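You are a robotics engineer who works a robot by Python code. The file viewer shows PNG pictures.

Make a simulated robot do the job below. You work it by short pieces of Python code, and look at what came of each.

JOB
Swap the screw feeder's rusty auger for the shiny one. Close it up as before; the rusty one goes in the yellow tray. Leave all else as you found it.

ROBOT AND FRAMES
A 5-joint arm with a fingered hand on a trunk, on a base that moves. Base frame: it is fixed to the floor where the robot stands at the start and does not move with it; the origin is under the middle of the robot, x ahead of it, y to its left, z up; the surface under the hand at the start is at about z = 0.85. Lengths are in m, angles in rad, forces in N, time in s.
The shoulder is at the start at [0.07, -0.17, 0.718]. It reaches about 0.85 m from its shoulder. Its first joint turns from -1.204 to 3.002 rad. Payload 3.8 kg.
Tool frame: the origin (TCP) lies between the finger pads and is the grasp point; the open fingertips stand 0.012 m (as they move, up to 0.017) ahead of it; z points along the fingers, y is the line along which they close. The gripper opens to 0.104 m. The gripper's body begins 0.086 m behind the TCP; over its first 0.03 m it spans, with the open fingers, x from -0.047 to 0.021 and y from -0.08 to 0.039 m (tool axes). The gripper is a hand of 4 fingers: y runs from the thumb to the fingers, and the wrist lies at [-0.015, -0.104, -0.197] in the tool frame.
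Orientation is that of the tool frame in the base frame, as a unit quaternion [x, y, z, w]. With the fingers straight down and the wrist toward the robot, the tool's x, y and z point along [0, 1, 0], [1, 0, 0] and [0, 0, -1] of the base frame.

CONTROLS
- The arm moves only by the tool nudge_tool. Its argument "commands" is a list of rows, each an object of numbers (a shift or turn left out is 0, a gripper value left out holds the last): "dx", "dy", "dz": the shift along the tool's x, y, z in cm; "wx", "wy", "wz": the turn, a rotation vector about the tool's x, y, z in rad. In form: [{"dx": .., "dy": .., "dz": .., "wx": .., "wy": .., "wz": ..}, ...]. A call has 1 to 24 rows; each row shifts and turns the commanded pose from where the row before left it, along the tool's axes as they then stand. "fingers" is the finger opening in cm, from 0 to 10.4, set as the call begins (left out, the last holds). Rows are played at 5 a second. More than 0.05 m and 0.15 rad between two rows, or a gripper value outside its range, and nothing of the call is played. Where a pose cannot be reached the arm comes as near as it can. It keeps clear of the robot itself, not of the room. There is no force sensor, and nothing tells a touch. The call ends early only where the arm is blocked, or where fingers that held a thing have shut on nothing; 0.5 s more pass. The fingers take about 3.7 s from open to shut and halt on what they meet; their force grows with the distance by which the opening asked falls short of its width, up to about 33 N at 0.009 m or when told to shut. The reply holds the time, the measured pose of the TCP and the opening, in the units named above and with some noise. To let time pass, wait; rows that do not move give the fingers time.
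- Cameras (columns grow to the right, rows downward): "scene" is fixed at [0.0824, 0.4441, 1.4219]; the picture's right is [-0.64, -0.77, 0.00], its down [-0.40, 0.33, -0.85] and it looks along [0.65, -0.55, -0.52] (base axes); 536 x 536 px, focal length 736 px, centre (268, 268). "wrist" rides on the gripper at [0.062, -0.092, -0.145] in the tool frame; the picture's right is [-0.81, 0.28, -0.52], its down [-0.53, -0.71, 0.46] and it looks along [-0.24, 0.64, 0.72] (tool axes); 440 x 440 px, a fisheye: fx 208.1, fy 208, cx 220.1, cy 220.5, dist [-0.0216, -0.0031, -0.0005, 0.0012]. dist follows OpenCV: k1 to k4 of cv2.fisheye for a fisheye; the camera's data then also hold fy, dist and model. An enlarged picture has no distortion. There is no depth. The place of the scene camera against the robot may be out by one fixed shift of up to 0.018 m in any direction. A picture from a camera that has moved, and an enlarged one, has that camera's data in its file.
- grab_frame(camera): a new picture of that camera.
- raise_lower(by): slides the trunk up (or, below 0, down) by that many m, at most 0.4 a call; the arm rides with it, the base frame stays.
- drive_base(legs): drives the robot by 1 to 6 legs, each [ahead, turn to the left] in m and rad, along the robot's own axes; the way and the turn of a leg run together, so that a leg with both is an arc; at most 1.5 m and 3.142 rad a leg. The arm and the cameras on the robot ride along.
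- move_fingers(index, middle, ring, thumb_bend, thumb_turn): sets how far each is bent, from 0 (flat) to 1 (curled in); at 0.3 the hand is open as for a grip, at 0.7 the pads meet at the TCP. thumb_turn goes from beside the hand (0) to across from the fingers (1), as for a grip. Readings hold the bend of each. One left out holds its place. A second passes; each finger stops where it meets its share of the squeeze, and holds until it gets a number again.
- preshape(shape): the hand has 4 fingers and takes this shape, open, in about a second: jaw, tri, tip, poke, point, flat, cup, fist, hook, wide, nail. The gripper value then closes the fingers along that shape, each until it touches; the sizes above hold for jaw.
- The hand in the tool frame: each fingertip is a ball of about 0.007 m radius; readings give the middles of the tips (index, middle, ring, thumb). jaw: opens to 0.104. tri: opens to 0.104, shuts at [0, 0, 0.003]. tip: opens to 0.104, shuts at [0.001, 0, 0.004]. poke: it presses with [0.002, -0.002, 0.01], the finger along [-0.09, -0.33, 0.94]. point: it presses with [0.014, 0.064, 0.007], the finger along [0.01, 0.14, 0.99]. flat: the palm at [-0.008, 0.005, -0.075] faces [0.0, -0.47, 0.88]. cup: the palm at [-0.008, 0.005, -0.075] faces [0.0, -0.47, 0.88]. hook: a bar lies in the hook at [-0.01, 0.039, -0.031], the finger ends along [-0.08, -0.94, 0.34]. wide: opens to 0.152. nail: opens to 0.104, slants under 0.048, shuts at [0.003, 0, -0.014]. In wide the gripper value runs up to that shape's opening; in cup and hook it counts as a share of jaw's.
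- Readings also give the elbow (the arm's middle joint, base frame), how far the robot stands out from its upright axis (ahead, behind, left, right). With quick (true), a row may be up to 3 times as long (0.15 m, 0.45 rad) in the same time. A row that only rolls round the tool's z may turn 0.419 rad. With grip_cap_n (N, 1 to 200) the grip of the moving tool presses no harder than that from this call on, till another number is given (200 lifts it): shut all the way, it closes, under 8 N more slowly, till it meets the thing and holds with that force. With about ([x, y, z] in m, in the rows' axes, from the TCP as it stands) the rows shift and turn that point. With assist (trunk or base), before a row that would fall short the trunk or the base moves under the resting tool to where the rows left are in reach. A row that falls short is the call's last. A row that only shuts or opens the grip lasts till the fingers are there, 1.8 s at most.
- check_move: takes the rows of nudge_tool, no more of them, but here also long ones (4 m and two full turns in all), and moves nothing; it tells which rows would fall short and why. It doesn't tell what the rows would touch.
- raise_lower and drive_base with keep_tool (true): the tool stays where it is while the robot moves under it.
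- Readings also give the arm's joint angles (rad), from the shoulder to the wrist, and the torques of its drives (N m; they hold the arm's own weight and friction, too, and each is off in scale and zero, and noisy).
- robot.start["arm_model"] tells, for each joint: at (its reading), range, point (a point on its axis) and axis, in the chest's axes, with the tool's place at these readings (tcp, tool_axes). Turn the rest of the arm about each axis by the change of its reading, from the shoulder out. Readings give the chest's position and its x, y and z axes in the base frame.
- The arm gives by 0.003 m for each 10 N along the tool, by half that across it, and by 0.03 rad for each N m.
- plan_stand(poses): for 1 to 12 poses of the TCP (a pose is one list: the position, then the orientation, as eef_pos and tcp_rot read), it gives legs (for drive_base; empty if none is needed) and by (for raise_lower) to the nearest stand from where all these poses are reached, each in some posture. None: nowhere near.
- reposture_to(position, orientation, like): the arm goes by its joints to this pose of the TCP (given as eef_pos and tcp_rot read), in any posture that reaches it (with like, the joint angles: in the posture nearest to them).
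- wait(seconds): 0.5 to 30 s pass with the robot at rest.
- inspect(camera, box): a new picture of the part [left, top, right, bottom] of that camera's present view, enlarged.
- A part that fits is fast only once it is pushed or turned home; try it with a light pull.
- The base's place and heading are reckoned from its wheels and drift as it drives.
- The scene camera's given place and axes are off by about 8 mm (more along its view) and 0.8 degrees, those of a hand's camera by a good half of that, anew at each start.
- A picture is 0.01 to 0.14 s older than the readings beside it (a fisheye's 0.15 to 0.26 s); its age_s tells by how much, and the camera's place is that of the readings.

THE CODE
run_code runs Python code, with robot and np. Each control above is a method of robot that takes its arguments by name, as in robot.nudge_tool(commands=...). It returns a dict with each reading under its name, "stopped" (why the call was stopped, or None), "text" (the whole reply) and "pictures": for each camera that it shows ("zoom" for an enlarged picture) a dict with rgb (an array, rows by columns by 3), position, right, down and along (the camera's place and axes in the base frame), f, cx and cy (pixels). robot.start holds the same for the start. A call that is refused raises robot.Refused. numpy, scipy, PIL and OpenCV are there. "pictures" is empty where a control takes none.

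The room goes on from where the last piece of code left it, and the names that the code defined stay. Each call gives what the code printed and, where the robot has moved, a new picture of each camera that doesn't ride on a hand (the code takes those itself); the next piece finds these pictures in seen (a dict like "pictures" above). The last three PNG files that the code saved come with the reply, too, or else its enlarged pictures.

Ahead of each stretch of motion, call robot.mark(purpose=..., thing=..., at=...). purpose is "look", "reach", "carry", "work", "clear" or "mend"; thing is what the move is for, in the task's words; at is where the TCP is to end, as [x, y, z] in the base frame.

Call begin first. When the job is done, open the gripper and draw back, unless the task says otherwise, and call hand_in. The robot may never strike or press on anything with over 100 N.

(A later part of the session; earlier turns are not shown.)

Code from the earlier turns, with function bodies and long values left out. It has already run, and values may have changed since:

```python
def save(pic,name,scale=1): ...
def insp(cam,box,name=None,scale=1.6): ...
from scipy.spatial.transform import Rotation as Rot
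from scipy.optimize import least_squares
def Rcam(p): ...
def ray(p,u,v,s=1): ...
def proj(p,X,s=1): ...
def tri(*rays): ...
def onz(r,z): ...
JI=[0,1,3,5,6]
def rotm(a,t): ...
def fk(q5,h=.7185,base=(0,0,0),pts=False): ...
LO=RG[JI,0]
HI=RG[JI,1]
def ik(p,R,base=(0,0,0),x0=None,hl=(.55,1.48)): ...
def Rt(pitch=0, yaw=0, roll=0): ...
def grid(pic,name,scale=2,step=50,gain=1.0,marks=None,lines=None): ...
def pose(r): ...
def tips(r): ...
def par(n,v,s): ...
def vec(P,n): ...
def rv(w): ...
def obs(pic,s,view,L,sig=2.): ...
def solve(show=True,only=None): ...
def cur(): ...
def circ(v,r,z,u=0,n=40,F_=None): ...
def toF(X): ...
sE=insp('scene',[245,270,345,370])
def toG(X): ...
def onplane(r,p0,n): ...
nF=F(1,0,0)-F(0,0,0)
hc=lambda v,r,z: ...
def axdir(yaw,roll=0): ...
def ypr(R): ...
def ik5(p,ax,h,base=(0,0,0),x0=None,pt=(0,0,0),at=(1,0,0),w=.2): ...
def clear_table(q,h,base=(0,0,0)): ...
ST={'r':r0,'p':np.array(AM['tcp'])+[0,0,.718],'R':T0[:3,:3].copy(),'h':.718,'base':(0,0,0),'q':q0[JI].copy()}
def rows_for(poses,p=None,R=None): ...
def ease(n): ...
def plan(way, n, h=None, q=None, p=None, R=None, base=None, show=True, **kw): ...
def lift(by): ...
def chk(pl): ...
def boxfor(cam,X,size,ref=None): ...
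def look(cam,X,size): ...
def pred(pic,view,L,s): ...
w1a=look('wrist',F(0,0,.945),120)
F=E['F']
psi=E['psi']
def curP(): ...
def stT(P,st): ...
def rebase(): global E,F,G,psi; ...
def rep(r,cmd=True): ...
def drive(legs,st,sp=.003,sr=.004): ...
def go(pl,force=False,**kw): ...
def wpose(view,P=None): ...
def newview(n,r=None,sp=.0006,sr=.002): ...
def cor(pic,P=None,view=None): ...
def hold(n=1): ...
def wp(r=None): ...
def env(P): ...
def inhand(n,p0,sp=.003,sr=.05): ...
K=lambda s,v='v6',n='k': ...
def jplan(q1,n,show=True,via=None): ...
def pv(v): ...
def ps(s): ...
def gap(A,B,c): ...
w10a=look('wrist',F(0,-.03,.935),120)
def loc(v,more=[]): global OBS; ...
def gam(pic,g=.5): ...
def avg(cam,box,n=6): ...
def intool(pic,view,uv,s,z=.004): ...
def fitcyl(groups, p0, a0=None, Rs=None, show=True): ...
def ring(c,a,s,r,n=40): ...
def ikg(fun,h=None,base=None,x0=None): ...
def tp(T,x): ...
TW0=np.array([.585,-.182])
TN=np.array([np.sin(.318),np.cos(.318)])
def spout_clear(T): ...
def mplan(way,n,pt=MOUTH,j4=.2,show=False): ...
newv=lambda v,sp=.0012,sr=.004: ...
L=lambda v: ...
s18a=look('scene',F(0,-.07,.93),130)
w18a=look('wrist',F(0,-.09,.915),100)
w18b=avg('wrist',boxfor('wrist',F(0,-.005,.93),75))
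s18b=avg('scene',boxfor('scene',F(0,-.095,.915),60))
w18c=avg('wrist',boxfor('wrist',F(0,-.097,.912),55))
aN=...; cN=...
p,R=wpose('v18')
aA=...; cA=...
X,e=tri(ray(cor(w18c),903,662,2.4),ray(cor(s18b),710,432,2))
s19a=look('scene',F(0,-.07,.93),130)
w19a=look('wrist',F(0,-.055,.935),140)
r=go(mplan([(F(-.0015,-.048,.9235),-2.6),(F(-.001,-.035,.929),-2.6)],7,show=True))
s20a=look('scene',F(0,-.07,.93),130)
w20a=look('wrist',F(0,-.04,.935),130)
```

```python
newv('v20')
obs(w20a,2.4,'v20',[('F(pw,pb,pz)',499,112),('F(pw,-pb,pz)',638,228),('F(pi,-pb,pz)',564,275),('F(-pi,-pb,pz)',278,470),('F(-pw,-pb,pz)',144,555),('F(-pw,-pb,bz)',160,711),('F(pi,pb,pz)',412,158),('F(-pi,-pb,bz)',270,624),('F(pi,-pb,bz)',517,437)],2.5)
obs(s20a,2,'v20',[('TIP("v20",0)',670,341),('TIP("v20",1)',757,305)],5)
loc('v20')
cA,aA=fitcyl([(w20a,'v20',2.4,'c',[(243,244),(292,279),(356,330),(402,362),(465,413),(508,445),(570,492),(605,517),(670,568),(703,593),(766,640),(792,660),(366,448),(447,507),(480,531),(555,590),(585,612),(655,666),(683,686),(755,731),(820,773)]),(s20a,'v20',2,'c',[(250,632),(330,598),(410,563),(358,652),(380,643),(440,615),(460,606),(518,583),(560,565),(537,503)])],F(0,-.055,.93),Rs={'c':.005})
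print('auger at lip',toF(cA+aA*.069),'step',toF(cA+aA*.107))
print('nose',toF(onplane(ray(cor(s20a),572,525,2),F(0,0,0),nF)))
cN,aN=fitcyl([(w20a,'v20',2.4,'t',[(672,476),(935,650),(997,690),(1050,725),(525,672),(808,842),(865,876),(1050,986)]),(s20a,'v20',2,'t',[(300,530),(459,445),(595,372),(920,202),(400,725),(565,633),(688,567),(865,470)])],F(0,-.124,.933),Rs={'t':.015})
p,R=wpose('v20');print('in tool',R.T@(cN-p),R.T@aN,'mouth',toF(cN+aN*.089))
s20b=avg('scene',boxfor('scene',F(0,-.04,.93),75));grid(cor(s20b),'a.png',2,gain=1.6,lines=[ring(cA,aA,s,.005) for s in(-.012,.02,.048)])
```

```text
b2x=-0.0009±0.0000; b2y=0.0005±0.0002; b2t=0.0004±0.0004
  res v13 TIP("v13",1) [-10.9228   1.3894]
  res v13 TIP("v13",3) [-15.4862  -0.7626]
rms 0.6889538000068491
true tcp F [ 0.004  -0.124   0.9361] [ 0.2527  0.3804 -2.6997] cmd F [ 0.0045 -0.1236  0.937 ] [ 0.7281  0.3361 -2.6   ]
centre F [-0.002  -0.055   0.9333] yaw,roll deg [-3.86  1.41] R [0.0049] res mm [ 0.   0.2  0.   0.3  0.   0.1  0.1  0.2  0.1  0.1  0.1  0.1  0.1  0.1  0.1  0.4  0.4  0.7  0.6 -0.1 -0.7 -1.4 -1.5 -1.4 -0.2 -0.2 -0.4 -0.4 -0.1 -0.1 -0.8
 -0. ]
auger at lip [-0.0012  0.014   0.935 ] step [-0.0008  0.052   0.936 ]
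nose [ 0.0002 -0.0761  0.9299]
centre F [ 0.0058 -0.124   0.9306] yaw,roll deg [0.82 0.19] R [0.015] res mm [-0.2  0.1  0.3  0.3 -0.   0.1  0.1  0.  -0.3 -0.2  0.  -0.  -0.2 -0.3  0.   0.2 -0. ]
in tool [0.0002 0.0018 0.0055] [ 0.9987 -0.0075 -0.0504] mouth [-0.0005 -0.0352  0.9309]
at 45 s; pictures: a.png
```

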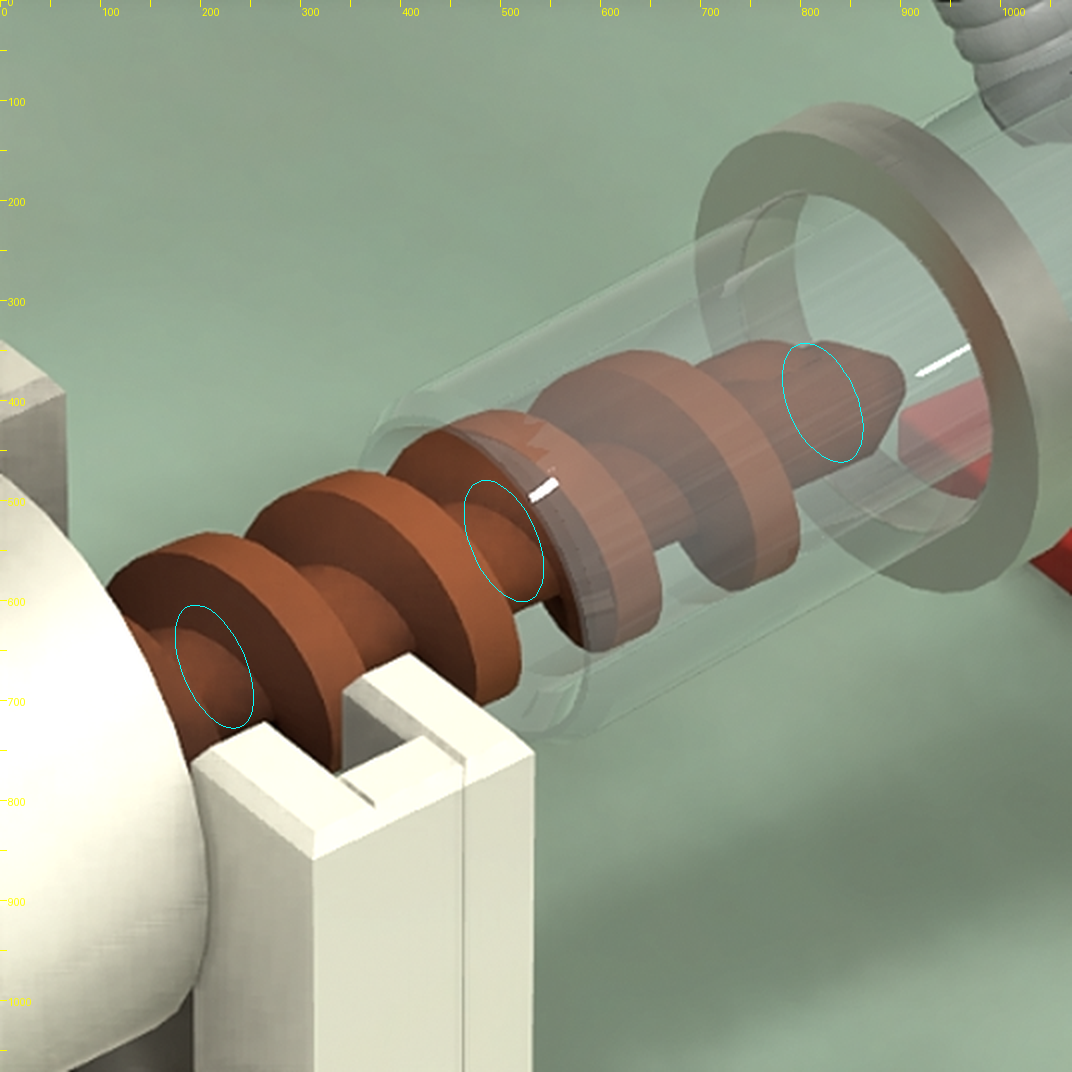

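```python
NP=np.array([0,.001,.005]);NA=np.array([1,-.005,-.046]);NA/=np.linalg.norm(NA);MOUTH=NP+NA*.089
T=fk(ST['q'],ST['h'],ST['base']);m0=toF(tp(T,MOUTH));print(m0)
robot.mark(purpose='work',thing='clear nozzle of the screw feeder',at=F(0,-.175,.933).tolist())
sl=np.radians(2.3)
r=go(plan([(F(-.0005,m0[1]-.001,m0[2]-.0005),psi+.005,sl),(F(-.0005,m0[1]-.032,m0[2]-.002),psi+.008,sl)],9,pt=MOUTH,at=NA))
newview('v21');s21a=look('scene',F(0,-.07,.93),130);grid(s21a,'a.png',2,gain=1.4)
w21a=look('wrist',F(0,-.045,.935),130);grid(w21a,'b.png',2.4,gain=1.4)
```

```text
[-0.0005 -0.0349  0.9321]
  [ 0.5731 -0.0863  0.9359] [ 0.2 -0.6 -2. ] [ 2.3521 -0.1406  0.188  -1.8921  0.1069] e 0.0000 tab 0.101
  [ 0.571  -0.0867  0.9344] [-0.6 -2.  -1.1] [ 2.3545 -0.139   0.181  -1.9023  0.1331] e 0.0000 tab 0.102
  [ 0.5691 -0.0883  0.933 ] [-1.4 -3.1 -0.3] [ 2.3522 -0.1353  0.1839 -1.9174  0.1541] e 0.0000 tab 0.101
  [ 0.5688 -0.094   0.9327] [-1.7 -3.1 -0.3] [ 2.3553 -0.1259  0.1756 -1.9169  0.1442] e 0.0000 tab 0.102
  [ 0.5686 -0.0998  0.9324] [-2.  -3.1 -0.3] [ 2.3604 -0.1163  0.1629 -1.9138  0.1339] e 0.0000 tab 0.104
  [ 0.5683 -0.1055  0.9322] [-2.2 -3.  -0.3] [ 2.3677 -0.107   0.1454 -1.9075  0.124 ] e 0.0000 tab 0.106
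  [ 0.5681 -0.1106  0.9319] [-2.4 -3.  -0.3] [ 2.3773 -0.0985  0.1234 -1.8978  0.115 ] e 0.0000 tab 0.110
  [ 0.5679 -0.1149  0.9317] [-2.5 -3.  -0.3] [ 2.3882 -0.0916  0.099  -1.8857  0.1076] e 0.0000 tab 0.113
  [ 0.5677 -0.1179  0.9316] [-2.5 -2.9 -0.3] [ 2.3983 -0.0866  0.0766 -1.8737  0.1023] e 0.0000 tab 0.117
t 46.7 stop None | tcp [ 0.5667 -0.118   0.9315] F [-0.0016 -0.1559  0.9315] pyr [-2.67 -2.81 -0.31] | err mm [-1.  -0.  -0.1] deg [0.04 0.17 0.12]
   q [ 2.398 -0.086  0.077 -1.876  0.103] chest [0.0007, 0.0001, 0.6596] h 0.6605 gap 0.0242 tq [14.12  0.92  1.04  5.83 -0.11  0.57 -0.01]
at 47 s; pictures: scene, a.png, b.png
```

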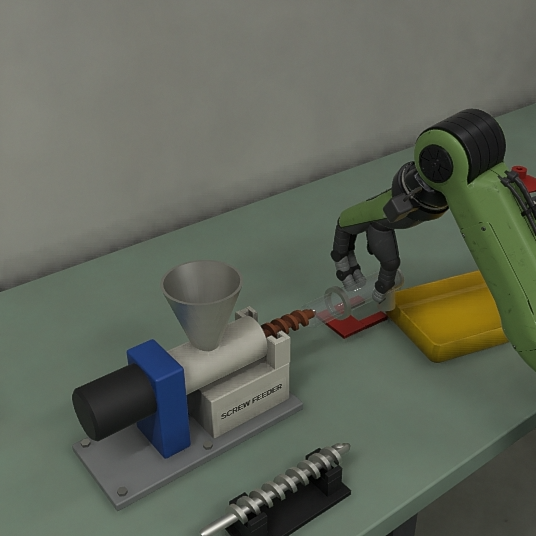

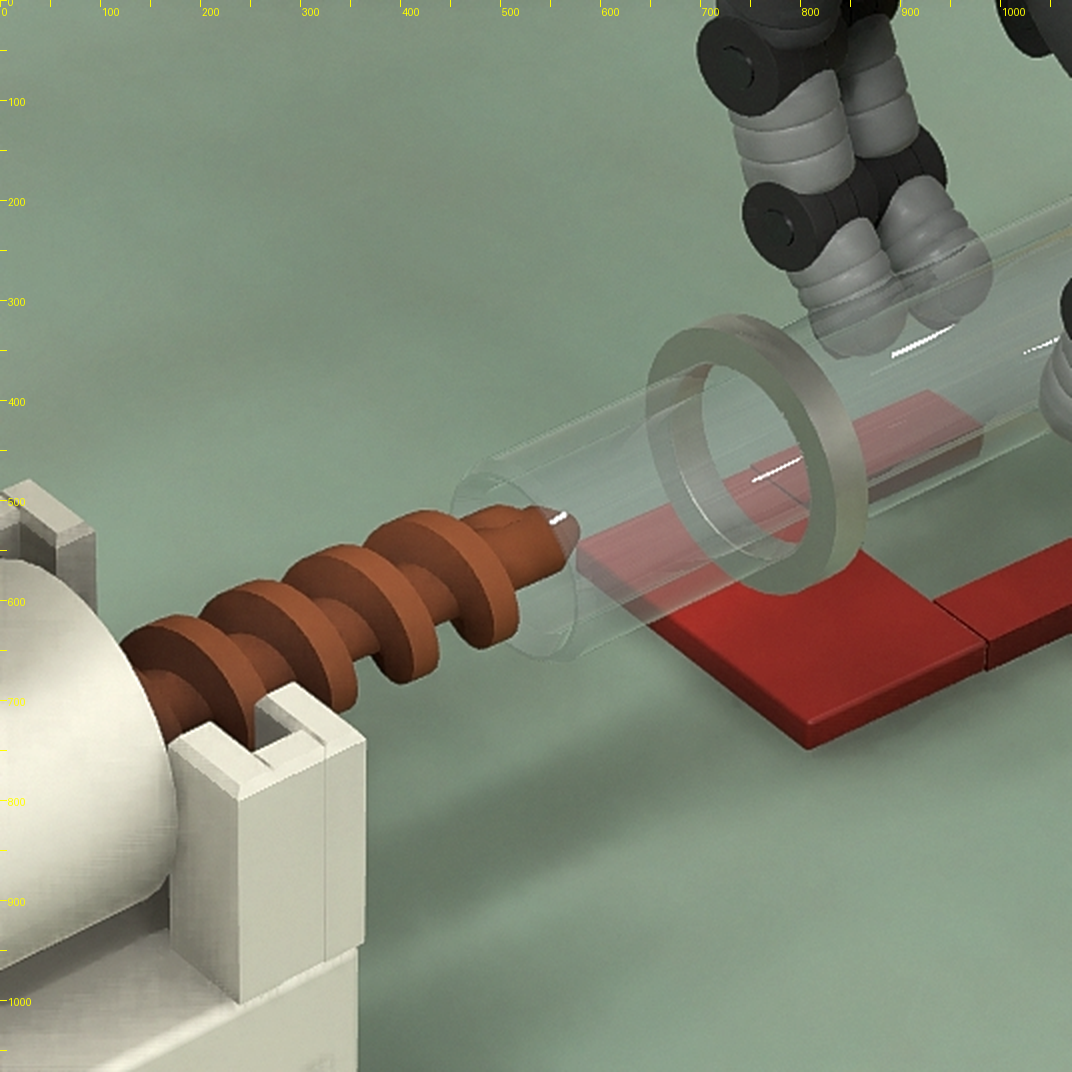

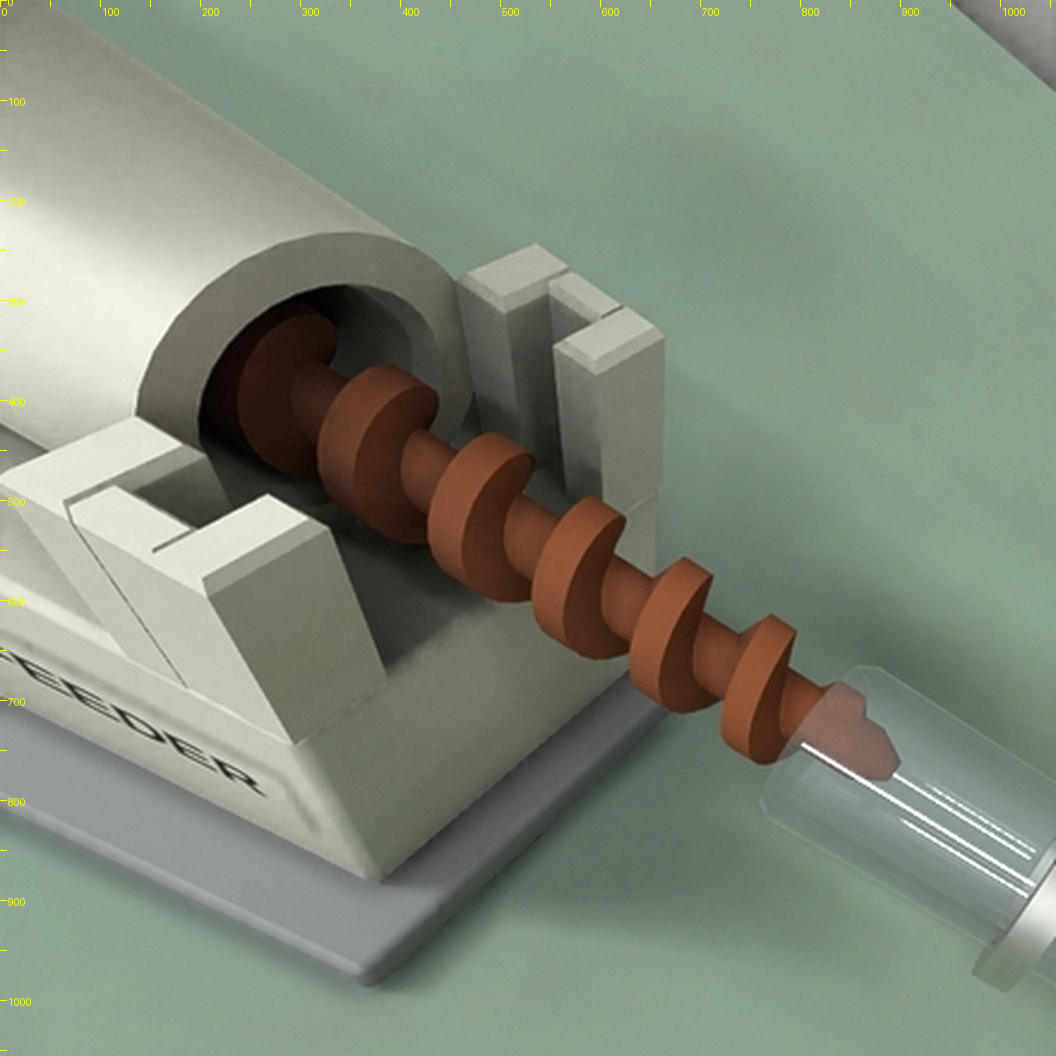

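```python
def clear_table(q,h,base=(0,0,0)):
    T,P=fk(q,h,base,pts=True);pts=[P[1]+(P[2]-P[1])*t for t in np.linspace(0,1,20)]+[P[2]+(P[3]-P[2])*t for t in np.linspace(0,1,20)]
    return min(np.hypot(max(0,.364+.07*p[1]-p[0]),max(0,p[2]-.851,.81-p[2])) for p in pts)
def ikh(fun,x0=None,base=None):
    base=ST['base'] if base is None else base;x0=np.r_[ST['q'],ST['h']] if x0 is None else np.array(x0,float)
    lo=np.r_[LO+.01,.55];hi=np.r_[HI-.01,1.48];lo[1]=-.305
    s=least_squares(lambda x:fun(x[:5],fk(x[:5],x[5],base)),np.clip(x0,lo+1e-4,hi-1e-4),bounds=(lo,hi),xtol=1e-10,ftol=1e-10,max_nfev=150);return s.x[:5],s.x[5],s.fun
tz=.8515
FLG=NP+NA*.0495;tilt=np.radians(8.0)
qP,hP,f_=ikh(lambda q,T:np.r_[tp(T,FLG)-[.628,-.116,tz+.006+.0205*np.cos(tilt)],.2*((T[:3,:3]@NA)[2]+np.sin(tilt)),.2*(ypr(T[:3,:3])[0]-np.radians(2.6)),.01*(q[2]-.07)])
T=fk(qP,hP,ST['base']);print(qP,hP,f_,T[:3,3],np.degrees(ypr(T[:3,:3])),clear_table(qP,hP,ST['base']),ST['h'])
```

```text
[ 2.2917 -0.0277  0.07   -1.6501 -0.2579] 0.654420775347308 [-0. -0. -0.  0. -0.  0.] [ 0.6364 -0.1634  0.8896] [  2.6     11.0669 -10.6183] 0.07150955462670694 0.6605000000000001
at 47 s; pictures: none, as the robot has not moved
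```

```python
SPOUT=NP+NA*(-.0325)+np.array([.0017,-.0015,.0365])
def spout_clear(T):
    P=np.array([tp(T,SPOUT+[.011*np.cos(t),.011*np.sin(t),0]) for t in np.linspace(0,6.28,24)]);d=np.maximum((P[:,:2]-TW0)@TN,(P[:,:2]-[.593,-.195])@np.array([TN[1],-TN[0]]))
    return np.min(np.where(d>0,np.hypot(d,np.maximum(P[:,2]-.88,0)),P[:,2]-.88))
Tend=fk(qP,ST['h'],ST['base']);mE=tp(Tend,MOUTH);print(mE)
robot.mark(purpose='carry',thing='clear nozzle of the screw feeder',at=T[:3,3].tolist())
pl=mplan([(F(0,-.087,.930),-3),(np.array([.595,-.066,.922]),-7.5),(np.array([.614,mE[1]+.002,.902]),-10),(mE,-10.62)],14,pt=MOUTH,j4=.07,show=True);print(pl['e'])
r=go(pl);print(clear_table(np.array(r['joint angles'])[JI],hP,ST['base']))
newview('v22');newv('v22');s22a=look('scene',ST['p']+[0,.015,-.015],110);grid(s22a,'a.png',2,gain=1.5)
w22a=look('wrist',ST['p']+[0,.03,-.015],140);grid(w22a,'b.png',2.4,gain=1.4)
```

```text
[ 0.6202 -0.0777  0.8784]
  [ 0.5692 -0.1224  0.9324] [-2.  -1.9 -0.9] [ 2.3984 -0.0799  0.0762 -1.8651  0.0748] spout 0.014
  [ 0.5711 -0.1282  0.9336] [-1.5 -0.6 -1.7] [ 2.3987 -0.0714  0.0756 -1.8543  0.04  ] spout 0.013
  [ 0.5732 -0.135   0.935 ] [-0.8  0.9 -2.6] [ 2.3984 -0.0613  0.0766 -1.8429 -0.0001] spout 0.014
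  [ 0.5791 -0.1405  0.9354] [ 0.3  2.5 -3.7] [ 2.3952 -0.0537  0.0742 -1.8155 -0.0417] spout 0.015
  [ 0.5881 -0.145   0.9351] [ 1.8  4.1 -5. ] [ 2.3877 -0.048   0.0734 -1.7789 -0.0827] spout 0.015
  [ 0.5971 -0.1496  0.9348] [ 3.3  5.6 -6.3] [ 2.3798 -0.0423  0.0725 -1.7418 -0.1231] spout 0.015
  [ 0.6058 -0.1539  0.9336] [ 4.5  6.8 -7.6] [ 2.3708 -0.0369  0.0717 -1.7075 -0.1596] spout 0.015
  [ 0.6131 -0.1567  0.9285] [ 4.8  7.7 -8.4] [ 2.3575 -0.0338  0.0708 -1.6872 -0.183 ] spout 0.018
  [ 0.6202 -0.1593  0.9235] [ 5.   8.5 -9.2] [ 2.3446 -0.0308  0.07   -1.6672 -0.2054] spout 0.024
  [ 0.6269 -0.1618  0.9188] [ 5.2  9.3 -9.9] [ 2.3321 -0.028   0.07   -1.6485 -0.2262] spout 0.031
  [ 0.6301 -0.1624  0.9118] [  4.5   9.8 -10.2] [ 2.3196 -0.0277  0.0699 -1.648  -0.2367] spout 0.035
  [ 0.6326 -0.1628  0.9053] [  3.7  10.3 -10.4] [ 2.3084 -0.0277  0.0699 -1.6491 -0.2451] spout 0.037
  [ 0.6347 -0.1631  0.8998] [  3.1  10.7 -10.5] [ 2.299  -0.0277  0.0698 -1.6497 -0.2523] spout 0.039
  [ 0.6364 -0.1634  0.8956] [  2.6  11.1 -10.6] [ 2.2918 -0.0277  0.0698 -1.6499 -0.2579] spout 0.040
8.562981657078694e-09
t 49.9 stop stopped in row 14: the arm was blocked; the commanded pose is now the measured one | tcp [ 0.6311 -0.1634  0.9086] F [ 0.0653 -0.1976  0.9086] pyr [  3.99  10.26 -10.14] | err mm [-5.3  0.  13. ] deg [ 0.73 -1.25 -0.55]
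   q [ 2.213 -0.026  0.291 -1.773 -0.243] chest [0.0007, 0.0002, 0.6601] h 0.6605 gap 0.0242 tq [14.67 -0.22  0.7   6.15 -0.09  0.57  0.  ]
   !! stopped in row 14: the arm was blocked; the commanded pose is now the measured one
0.0448839683921019
at 50 s; pictures: scene, a.png, b.png
```

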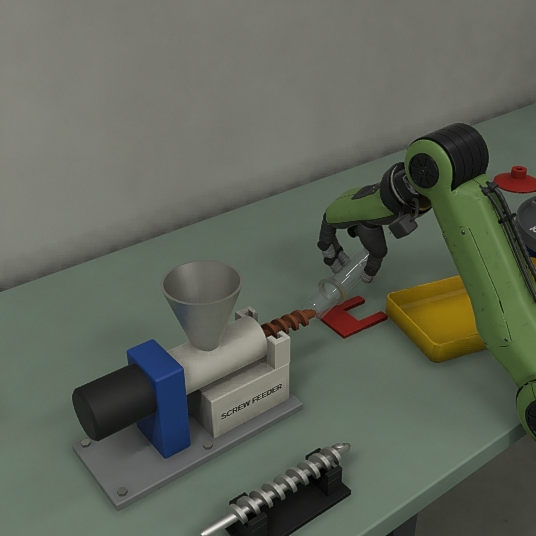

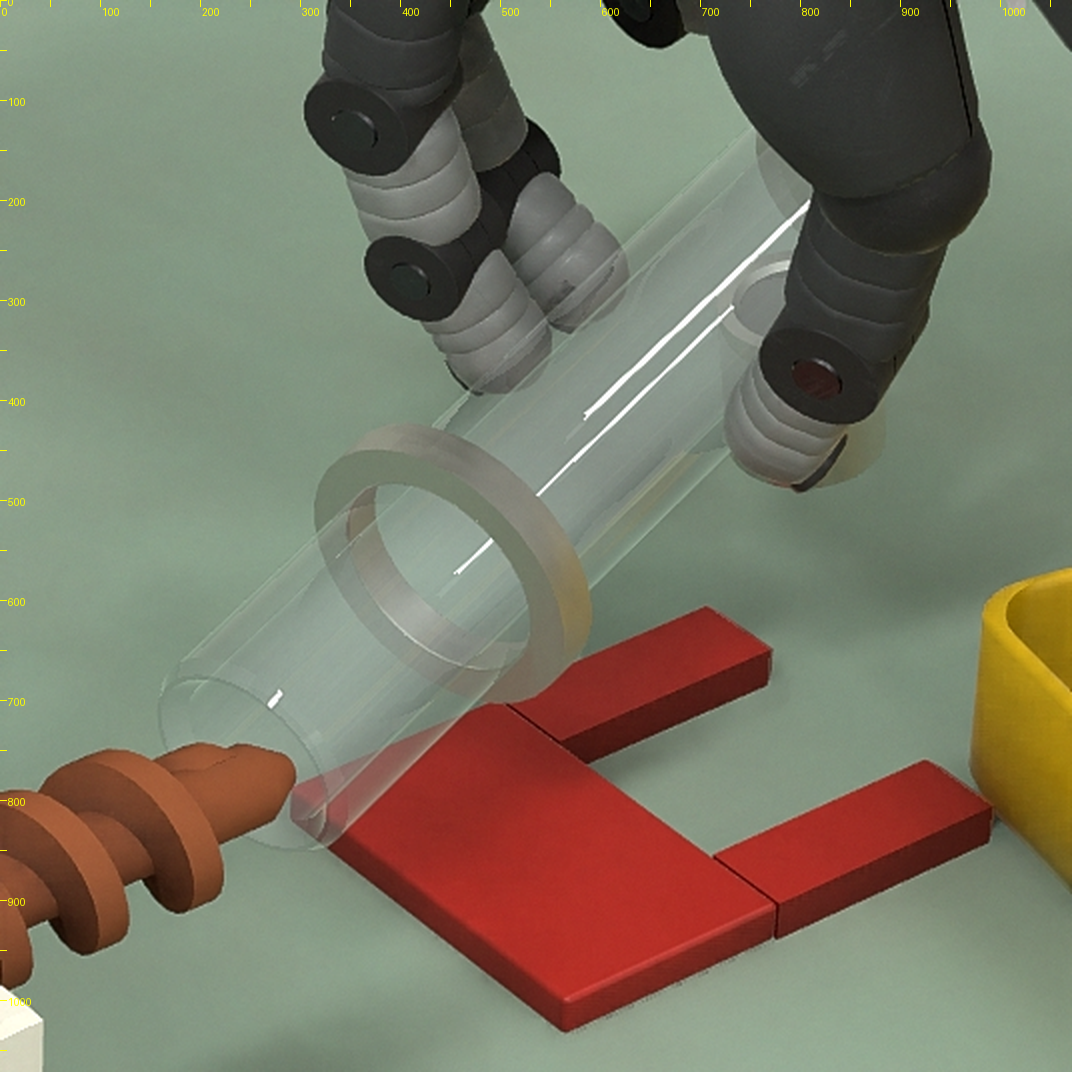

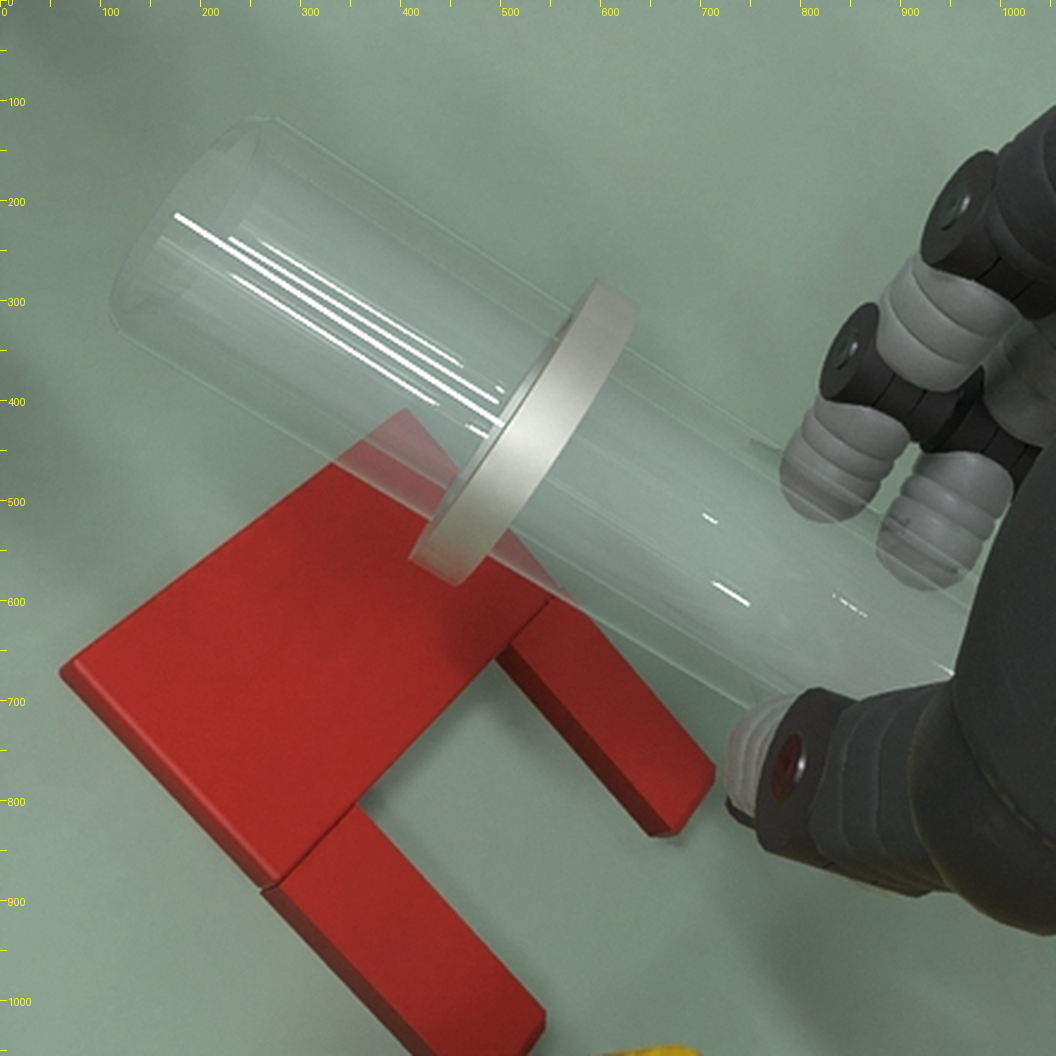

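```python
qm=np.array(r['joint angles'])[JI];print('now',clear_table(qm,ST['h'],ST['base']),'row14',clear_table([2.185,-.027,.31,-1.78,-.25],ST['h'],ST['base']))
ST['q']=qm.copy();rebase();print(ST['p'],wp()[0])
def worst_clear(q,h,base):
    q=np.array(q,float);j=max(q[2],.384-q[2],.32);d=j-q[2];return clear_table(q+[-.46*d,0,d,-.54*d,0],h,base)
cN,aN=fitcyl([(w22a,'v22',2.4,'t',[(280,120),(567,312),(630,352),(790,457),(120,328),(420,513),(490,556),(745,712)]),(s22a,'v22',2,'t',[(180,660),(316,536),(440,420),(750,130),(330,842),(478,700),(592,590),(725,460)])],wp()[0]-[0,0,.005],a0=wp()[1]@NA,Rs={'t':.015})
p,R=wpose('v22');print('in tool',R.T@(cN-p),R.T@aN)
for bx in [-.03,-.045,-.06]:
    b=(ST['base'][0]+bx,ST['base'][1]-bx*.025,ST['base'][2])
    q_,h_,f_=ikh(lambda q,T:np.r_[tp(T,FLG)-[.62,-.114,tz+.006+.0205*np.cos(tilt)],.2*((T[:3,:3]@NA)[2]+np.sin(tilt)),.2*(ypr(T[:3,:3])[0]-np.radians(2.6)),.01*(q[2]-.2)],base=b)
    print(bx,q_,h_,np.abs(f_).max(),clear_table(q_,h_,b),worst_clear(q_,h_,b))
    for h in [h_+.02,h_+.035]:
      for v in [-.036,-.08,-.12,-.15]:
        q,e=ik5(F(0,v,.935),axdir(psi),h,b);print('    ',round(h,3),v,q,round(e,4),np.degrees(ypr(fk(q,h,b)[:3,:3])).round(1))
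s22b=avg('scene',boxfor('scene',tp(fk(ST['q'],ST['h'],ST['base']),SPOUT)+[0,0,.012],50))
T=np.eye(4);T[:3,3],T[:3,:3]=p,R
sd=R@np.array([.046,-np.sin(np.radians(2.6)),1]);sd/=np.linalg.norm(sd);sc=cN-aN*.0325
grid(cor(s22b),'a.png',2,gain=1.8,lines=[ring(sc,sd,.0365,.011),ring(sc,sd,.0115,.011),ring(cN,aN,-.047,.015)])
```

```text
now 0.0492214616376639 row14 0.03969085669901094
[ 0.6309 -0.1632  0.9082] [ 0.6311 -0.1634  0.9086]
centre F [ 0.0655 -0.1975  0.9042] yaw,roll deg [  7.02 -12.19] R [0.015] res mm [-0.  -0.3 -0.2 -0.1  0.2  0.3  0.3  0.3  0.3  0.1  0.1  0.2 -0.4 -0.2 -0.2 -0.3 -0. ]
in tool [ 0.0009 -0.      0.0043] [0.9978 0.0526 0.0399]
-0.03 [ 2.1809 -0.0298  0.2    -1.6693 -0.2597] 0.677743637734095 8.823921038292326e-12 0.07095503978873467 0.053117837313985505
     0.698 -0.036 [ 2.3397 -0.2819  0.0564 -1.6982  0.3048] 0.0 [ 3.2 -3.2  0. ]
     0.698 -0.08 [ 2.2957 -0.2086  0.1418 -1.8008  0.2326] 0.0 [-0.4 -3.2  0. ]
     0.698 -0.12 [ 2.2915 -0.1432  0.146  -1.8381  0.1676] 0.0 [-2.6 -3.2 -0. ]
     0.698 -0.15 [ 2.3376 -0.0947  0.0449 -1.7957  0.1188] 0.0 [-3.3 -3.2  0. ]
     0.713 -0.036 [ 2.28   -0.2813  0.1336 -1.7708  0.3053] 0.0 [-0.  -3.2  0. ]
     0.713 -0.08 [ 2.2387 -0.2086  0.2141 -1.8668  0.2336] 0.0 [-3.3 -3.2 -0. ]
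     0.713 -0.12 [ 2.2315 -0.1431  0.2248 -1.9077  0.1685] 0.0 [-5.5 -3.2 -0. ]
     0.713 -0.15 [ 2.2643 -0.0941  0.1506 -1.8862  0.1194] 0.0 [-6.7 -3.2 -0. ]
-0.045 [ 2.1426 -0.0295  0.2    -1.631  -0.2614] 0.6963218929292675 7.142045510555306e-11 0.08123245491930885 0.0634224127148289
     0.716 -0.036 [ 2.3045 -0.2794  0.0449 -1.6634  0.3031] 0.0013 [ 2.4 -3.   0.3]
     0.716 -0.08 [ 2.2893 -0.2085  0.0708 -1.7291  0.2326] 0.0 [-0.7 -3.2  0. ]
     0.716 -0.12 [ 2.2847 -0.1431  0.0758 -1.7669  0.1676] 0.0 [-2.9 -3.2  0. ]
     0.716 -0.15 [ 2.298  -0.0937  0.0449 -1.7665  0.1185] 0.0005 [-3.9 -3.1  0.1]
     0.731 -0.036 [ 2.2774 -0.2814  0.0549 -1.6918  0.3054] 0.0 [-0.1 -3.2  0. ]
     0.731 -0.08 [ 2.2309 -0.208   0.1454 -1.7975  0.2331] 0.0 [-3.7 -3.2  0. ]
     0.731 -0.12 [ 2.2231 -0.1426  0.1575 -1.8394  0.1682] 0.0 [-5.9 -3.2  0. ]
     0.731 -0.15 [ 2.2609 -0.094   0.0737 -1.8086  0.1194] 0.0 [-6.8 -3.2  0. ]
-0.06 [ 2.1024 -0.0293  0.2    -1.5907 -0.2632] 0.7164707821152769 7.071110363909838e-11 0.09203969027006634 0.07428302916200138
     0.736 -0.036 [ 2.2618 -0.2763  0.0449 -1.6345  0.3008] 0.0029 [ 1.6 -2.7  0.6]
     0.736 -0.08 [ 2.2595 -0.2071  0.0449 -1.6826  0.2317] 0.0008 [-1.3 -3.1  0.2]
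     0.736 -0.12 [ 2.2575 -0.1422  0.0449 -1.7169  0.1672] 0.0005 [-3.4 -3.1  0.1]
     0.736 -0.15 [ 2.2565 -0.0927  0.0449 -1.7357  0.118 ] 0.0011 [-4.6 -3.1  0.3]
     0.751 -0.036 [ 2.2395 -0.2784  0.0449 -1.6541  0.3033] 0.0016 [-0.8 -3.   0.4]
     0.751 -0.08 [ 2.2281 -0.208   0.0629 -1.7146  0.2332] 0.0 [-3.9 -3.2  0. ]
     0.751 -0.12 [ 2.2194 -0.1425  0.0766 -1.758   0.1681] 0.0 [-6.1 -3.2  0. ]
     0.751 -0.15 [ 2.2331 -0.0933  0.0449 -1.7571  0.1191] 0.0004 [-7.1 -3.2  0.1]
at 50 s; pictures: a.png
```

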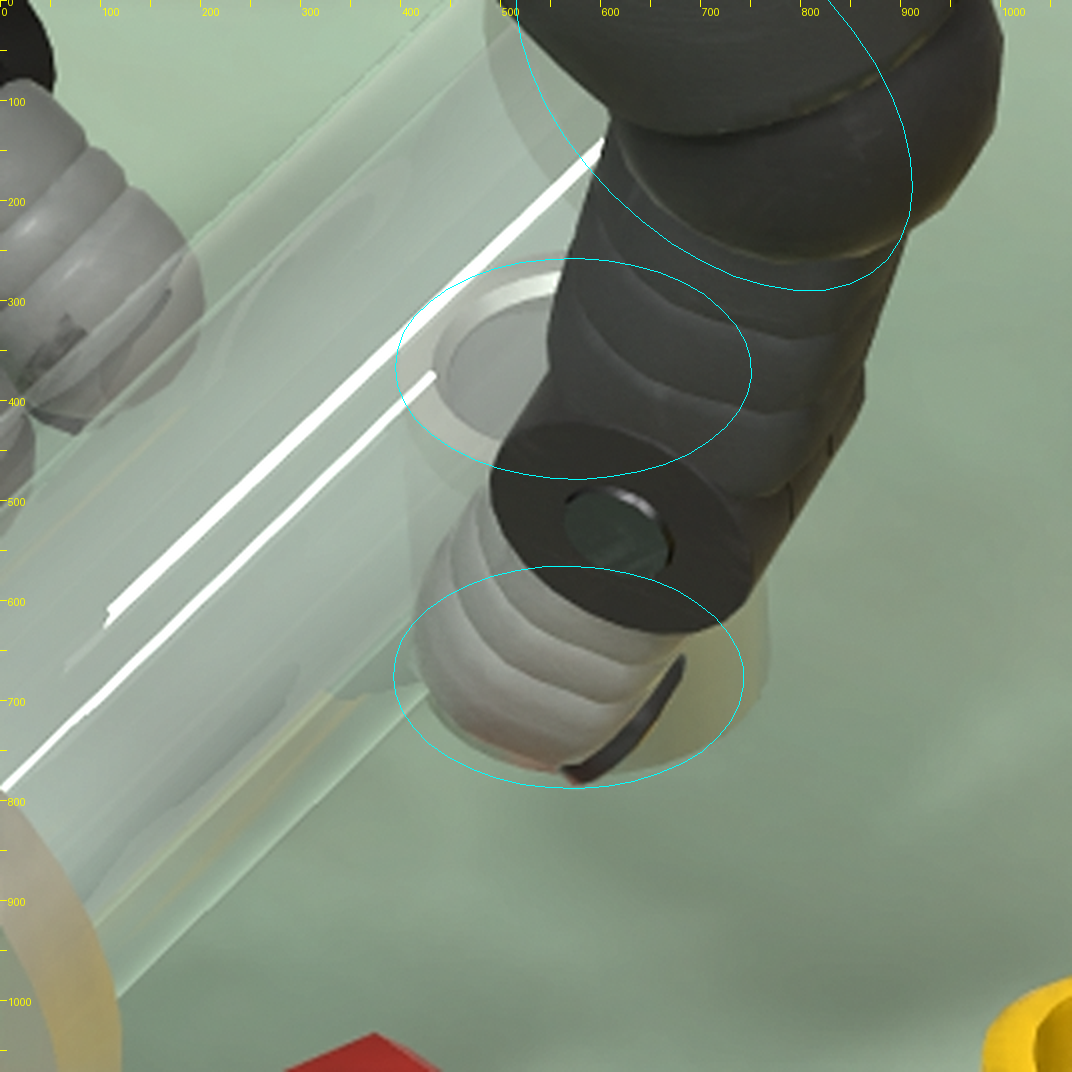

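```python
for n,a,b in [('mouth',(243.5,763),(178,211)),('flange',(441,576),(504,418))]:
    X,e=tri(ray(cor(s22a),*a,2),ray(cor(w22a),*b,2.4));print(n,R.T@(X-p),e)
def nozlines(view,NP,NA,phi,s0=0.):
    p,R=wpose(view);c=p+R@NP;a=R@NA;c=c+a*s0
    sd=np.array([0,-np.sin(phi),np.cos(phi)]);sd=sd-NA*(sd@NA);sd=R@sd/np.linalg.norm(sd);sc=c-a*.0325
    return [ring(c,a,.089,.0133),ring(c,a,.0865,.015),ring(c,a,.0495,.0205),ring(c,a,.0445,.0205),ring(c,a,-.047,.015),ring(sc,sd,.0365,.011),ring(sc,sd,.0115,.011)]
L_=nozlines('v22',NP,NA,np.radians(2.6))
grid(cor(s22a),'a.png',2,gain=1.5,lines=L_);grid(cor(w22a),'b.png',2.4,gain=1.4,lines=L_);grid(cor(s22b),'c.png',2,gain=1.8,lines=L_)
```

```text
mouth [0.0923 0.0012 0.0024] [0.0004, 0.0004]
flange [0.0495 0.0006 0.0034] [0.0003, 0.0003]
at 50 s; pictures: a.png, b.png, c.png
```

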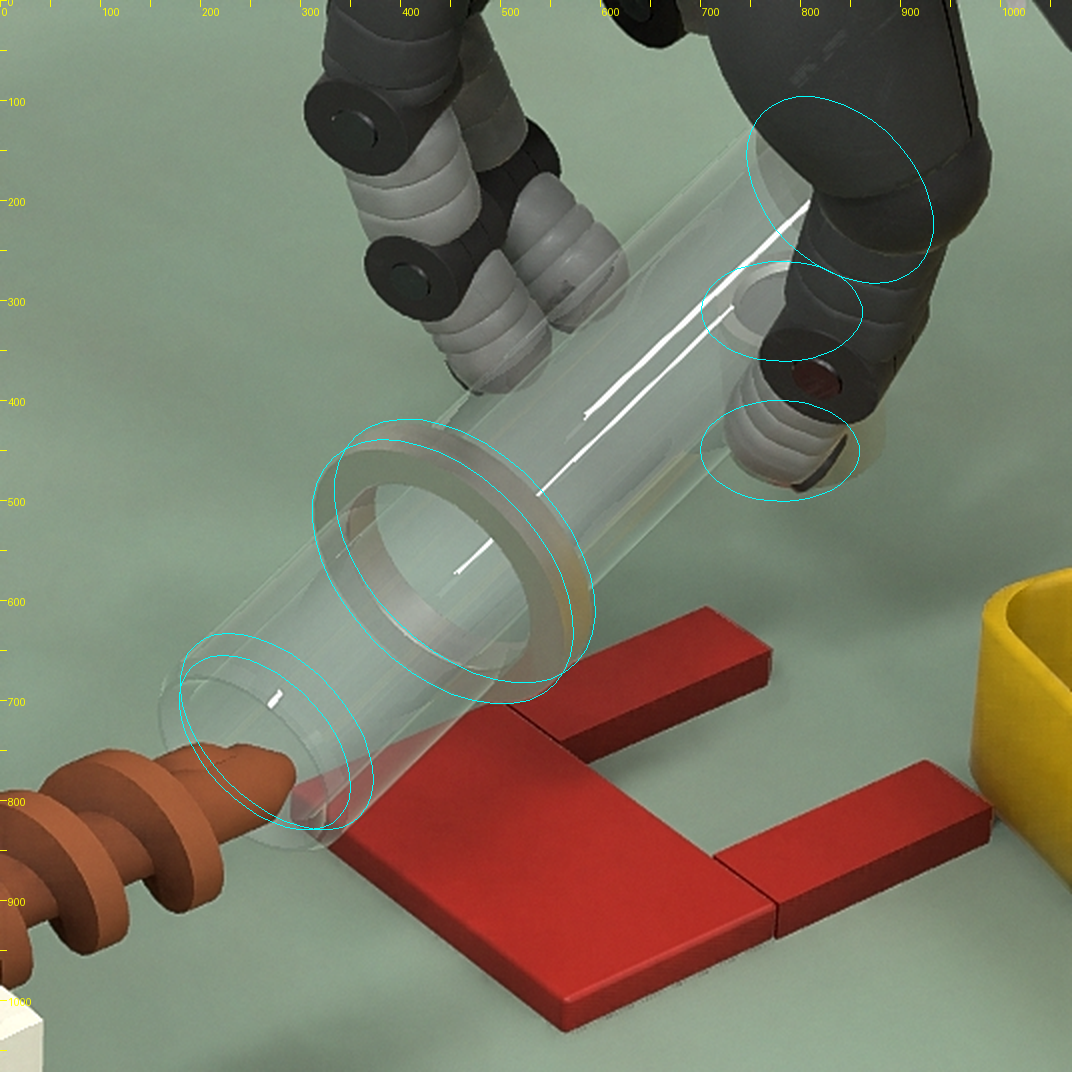

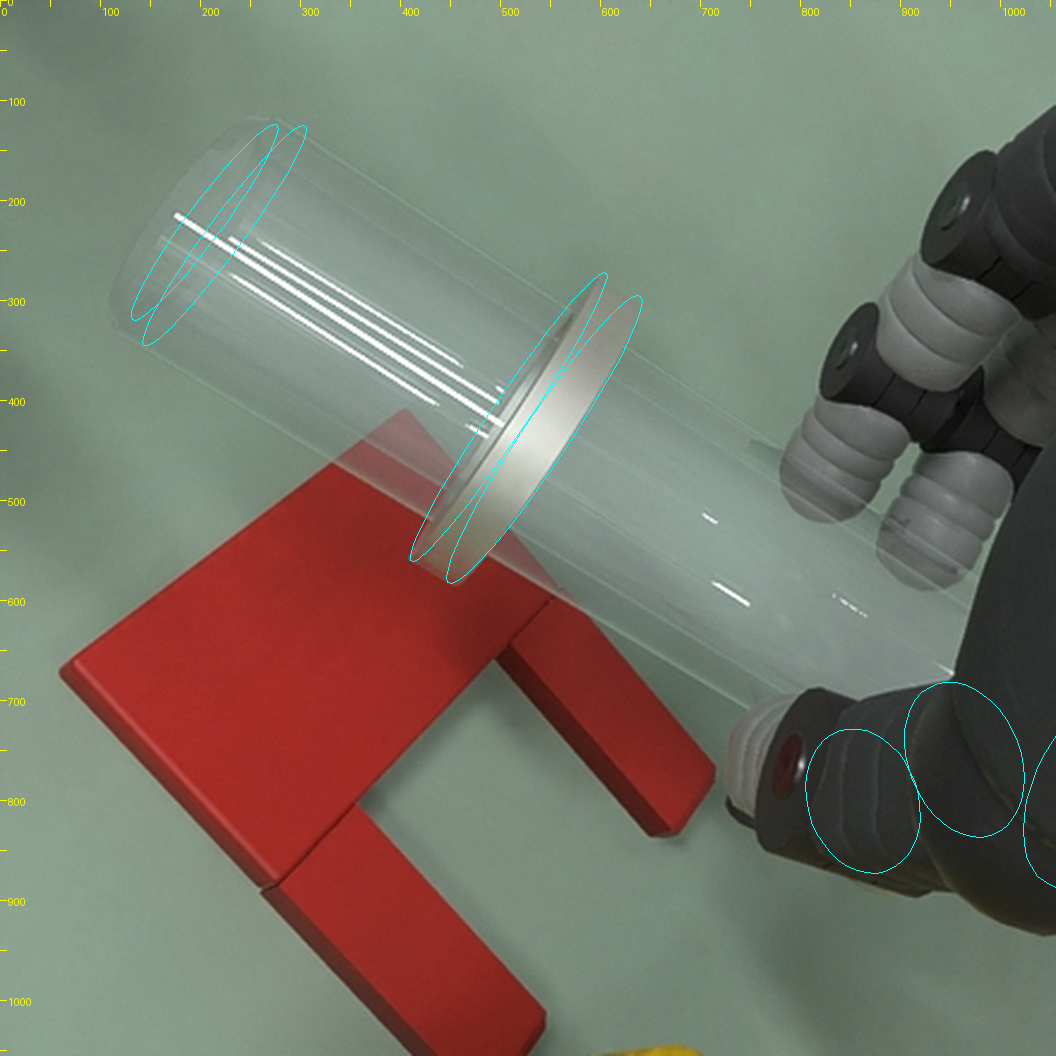

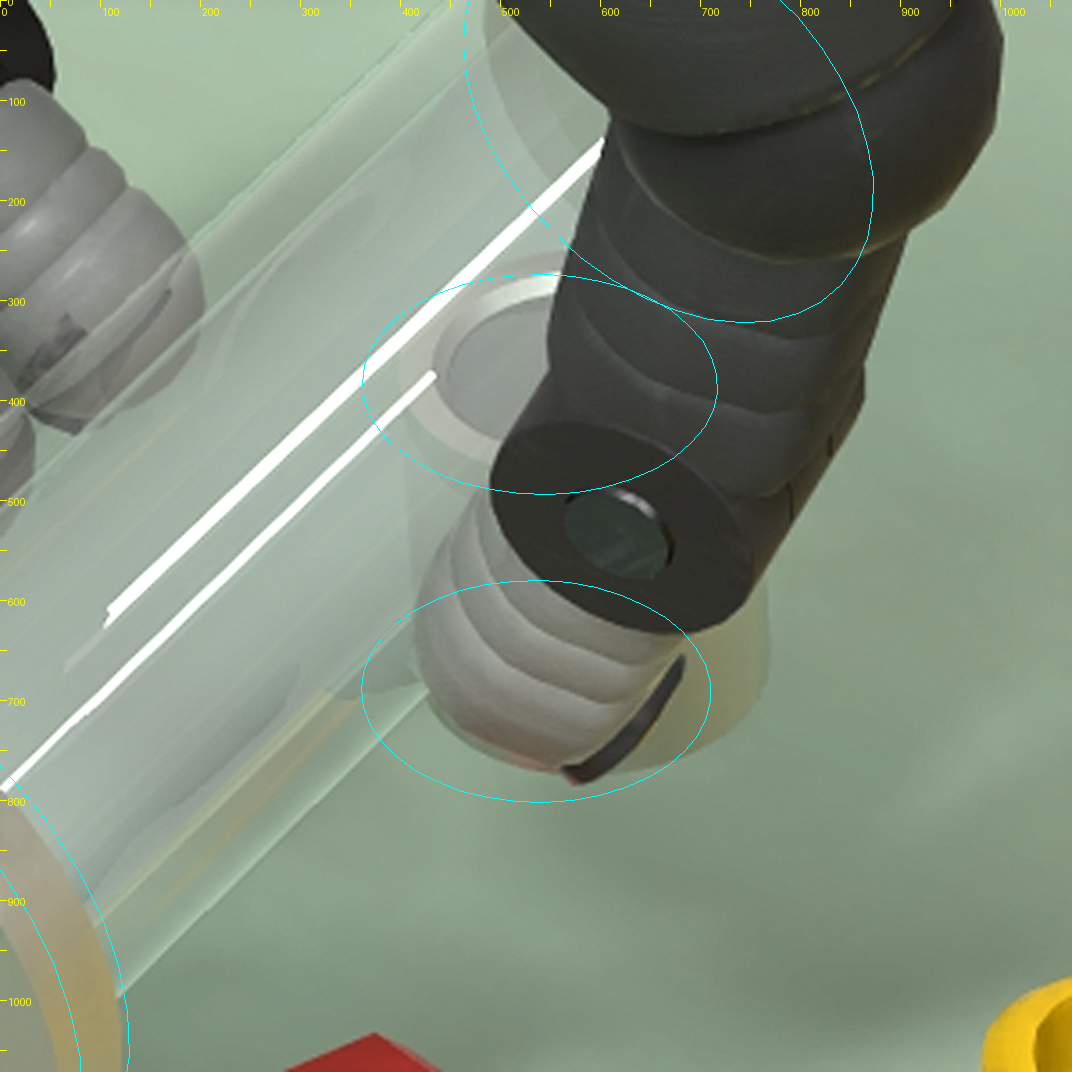

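```python
ND=dict(sm=.0415,rm=.0133,rf=.0205,tf=.005,sc=-.0968,ss=-.0816,d0=.0113,d1=.0358,rs=.011,rt=.015)
def nozgeo(c,Rn,D=None):
    D=D or ND;a,sd=Rn[:,0],Rn[:,2];sc=c+a*D['ss']
    return dict(mouth=ring(c,a,D['sm'],D['rm'],90),f0=ring(c,a,0,D['rf'],90),f1=ring(c,a,-D['tf'],D['rf'],90),cap=ring(c,a,D['sc'],D['rt'],90),s0=ring(sc,sd,D['d0'],D['rs'],90),s1=ring(sc,sd,D['d1'],D['rs'],90)),dict(t=(c,a,D['rt']),sp=(sc,sd,D['rs']))
def ring(c,a,s,r,n=40):
    e1=np.cross(a,[0,0,1.] if abs(a[2])<.8 else [0,1.,0]);e1/=np.linalg.norm(e1);e2=np.cross(e1,a);t=np.linspace(0,2*np.pi,n)[:,None];return c+a*s+r*(np.cos(t)*e1+np.sin(t)*e2)
def raypoly(o,d,P):
    Q=P-o;Q=Q-np.outer(Q@d,d);A,B=Q[:-1],Q[1:];t=np.clip(-(A*(B-A)).sum(1)/((B-A)**2).sum(1),0,1);C=A+t[:,None]*(B-A);i=np.argmin((C**2).sum(1))
    return np.linalg.norm(C[i])*np.sign(np.cross(B[i]-A[i],C[i])@d)
def fitnoz(groups,c0,R0,free=()):
    rays=[(k,ray(cor(pic,view=view),*uv,s)) for pic,view,s,dd in groups for k,L in dd.items() for uv in L]
    def mk(x): D=dict(ND);D.update({k:ND[k]+x[6+i] for i,k in enumerate(free)});return c0+x[:3],R0@rv(x[3:6]),D
    def f(x):
        rg,cy=nozgeo(*mk(x));out=[]
        for k,(o,d) in rays:
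            if k in rg: out.append(raypoly(o,d,rg[k]))
            else: c,a,rr=cy[k];n=np.cross(a,d);out.append(abs((o-c)@n)/np.linalg.norm(n)-rr)
        return np.r_[np.array(out)/.0003,x[3:6]/.2,x[6:]/.002]
    s=least_squares(f,np.zeros(6+len(free)),x_scale=[.001]*3+[.02]*3+[.001]*len(free),loss='soft_l1');c,Rn,D=mk(s.x)
    print('flange',c,'F',toF(c),'spin,yaw,roll',np.degrees(ypr(Rn)).round(2),{k:round(D[k],4) for k in free},'res',(s.fun[:len(rays)]*.3).round(1));return c,Rn,D
c0_,R0_,ND=fitnoz([(sE,'v0',2,dict(cap=[(727,345),(760,270),(850,527),(915,450)],s0=[(614,530),(718,467),(823,525)],s1=[(611,715),(712,774),(816,712)],t=[(390,428),(740,275),(480,707),(600,652)],f1=[(250,690),(190,582),(110,511)])),
 (w10a,'v10',2.4,dict(t=[(440,268),(780,492),(330,555),(635,728)],f0=[(305,117),(220,283),(128,405)],f1=[(358,160),(280,310),(190,443)])),
 (w1a,'v1',2.4,dict(s0=[(902,790),(1020,790)],s1=[(827,815),(850,865)],t=[(700,465),(1050,672),(570,668),(830,812)]))],F(0,.0103,.934),Rt(0,psi,.02),free=('rf','tf','sc','ss','d0','d1','rs'))
cN,RN,D_=fitnoz([(s22a,'v22',2,dict(mouth=[(159,715),(200,676),(328,810),(288,850)],f0=[(314,510),(380,450),(568,630),(500,703)],f1=[(592,605),(405,423)],t=[(180,660),(316,536),(750,130),(340,833),(592,590),(725,460)])),
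 (s22b,'v22',2,dict(cap=[(484,20),(510,120),(570,200)],s0=[(398,365),(540,252),(480,455)],s1=[(770,650),(620,772),(440,720)],sp=[(408,520),(768,600)])),
 (w22a,'v22',2.4,dict(t=[(280,120),(567,312),(630,352),(790,457),(120,328),(420,513),(490,556),(745,712)],mouth=[(247,117),(110,300),(165,198)],f0=[(600,278),(408,558),(508,425)],f1=[(638,310),(458,586),(555,455)]))],p+R@[.0495,0,.0034],R@rv([.045,.03,0]),free=('sm',))
print('in tool',R.T@(cN-p),np.degrees(Rot.from_matrix(R.T@RN).as_rotvec()),R.T@RN[:,0])
```

```text
flange [0.5778 0.0474 0.9342] F [0.0002 0.0098 0.9342] spin,yaw,roll [-0.24 -2.99  1.12] {'rf': np.float64(0.0201), 'tf': np.float64(0.0058), 'sc': np.float64(-0.0954), 'ss': np.float64(-0.0818), 'd0': np.float64(0.0116), 'd1': np.float64(0.0357), 'rs': np.float64(0.0111)} res [ 0.1 -0.2  0.1  0.2 -0.2 -0.2 -0.1  0.1 -0.2 -0.2  0.2  0.1 -0.1 -0.1 -0.3 -0.4  0.2 -0.  -0.2 -0.1 -0.6 -0.   0.3 -0.3  0.1  0.   0.2  0.   1.6 -0.   0.7
 -0.3  0.4  0.5  0.5]
flange [ 0.6236 -0.1156  0.8965] F [ 0.0551 -0.1504  0.8965] spin,yaw,roll [-0.54  8.99 -9.86] {'sm': np.float64(0.0419)} res [ 0.3  0.4 -0.1 -0.   0.2 -0.1  0.2 -0.2 -0.1  0.2  0.3 -0.1 -0.2 -0.5 -0.1 -0.1  0.4  0.4  0.1 -0.  -0.4  0.6 -0.   0.   0.1 -0.   0.  -0.5 -0.7 -0.6 -0.5
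 -0.3  0.1  0.2  0.5 -0.  -0.1  0.1  0.   0.1 -0.1 -0.2  0.4 -0.1]
in tool [0.0497 0.0009 0.0035] [4.7471 0.2392 1.2662] [ 0.9997  0.0222 -0.0033]
at 50 s; pictures: none, as the robot has not moved
```

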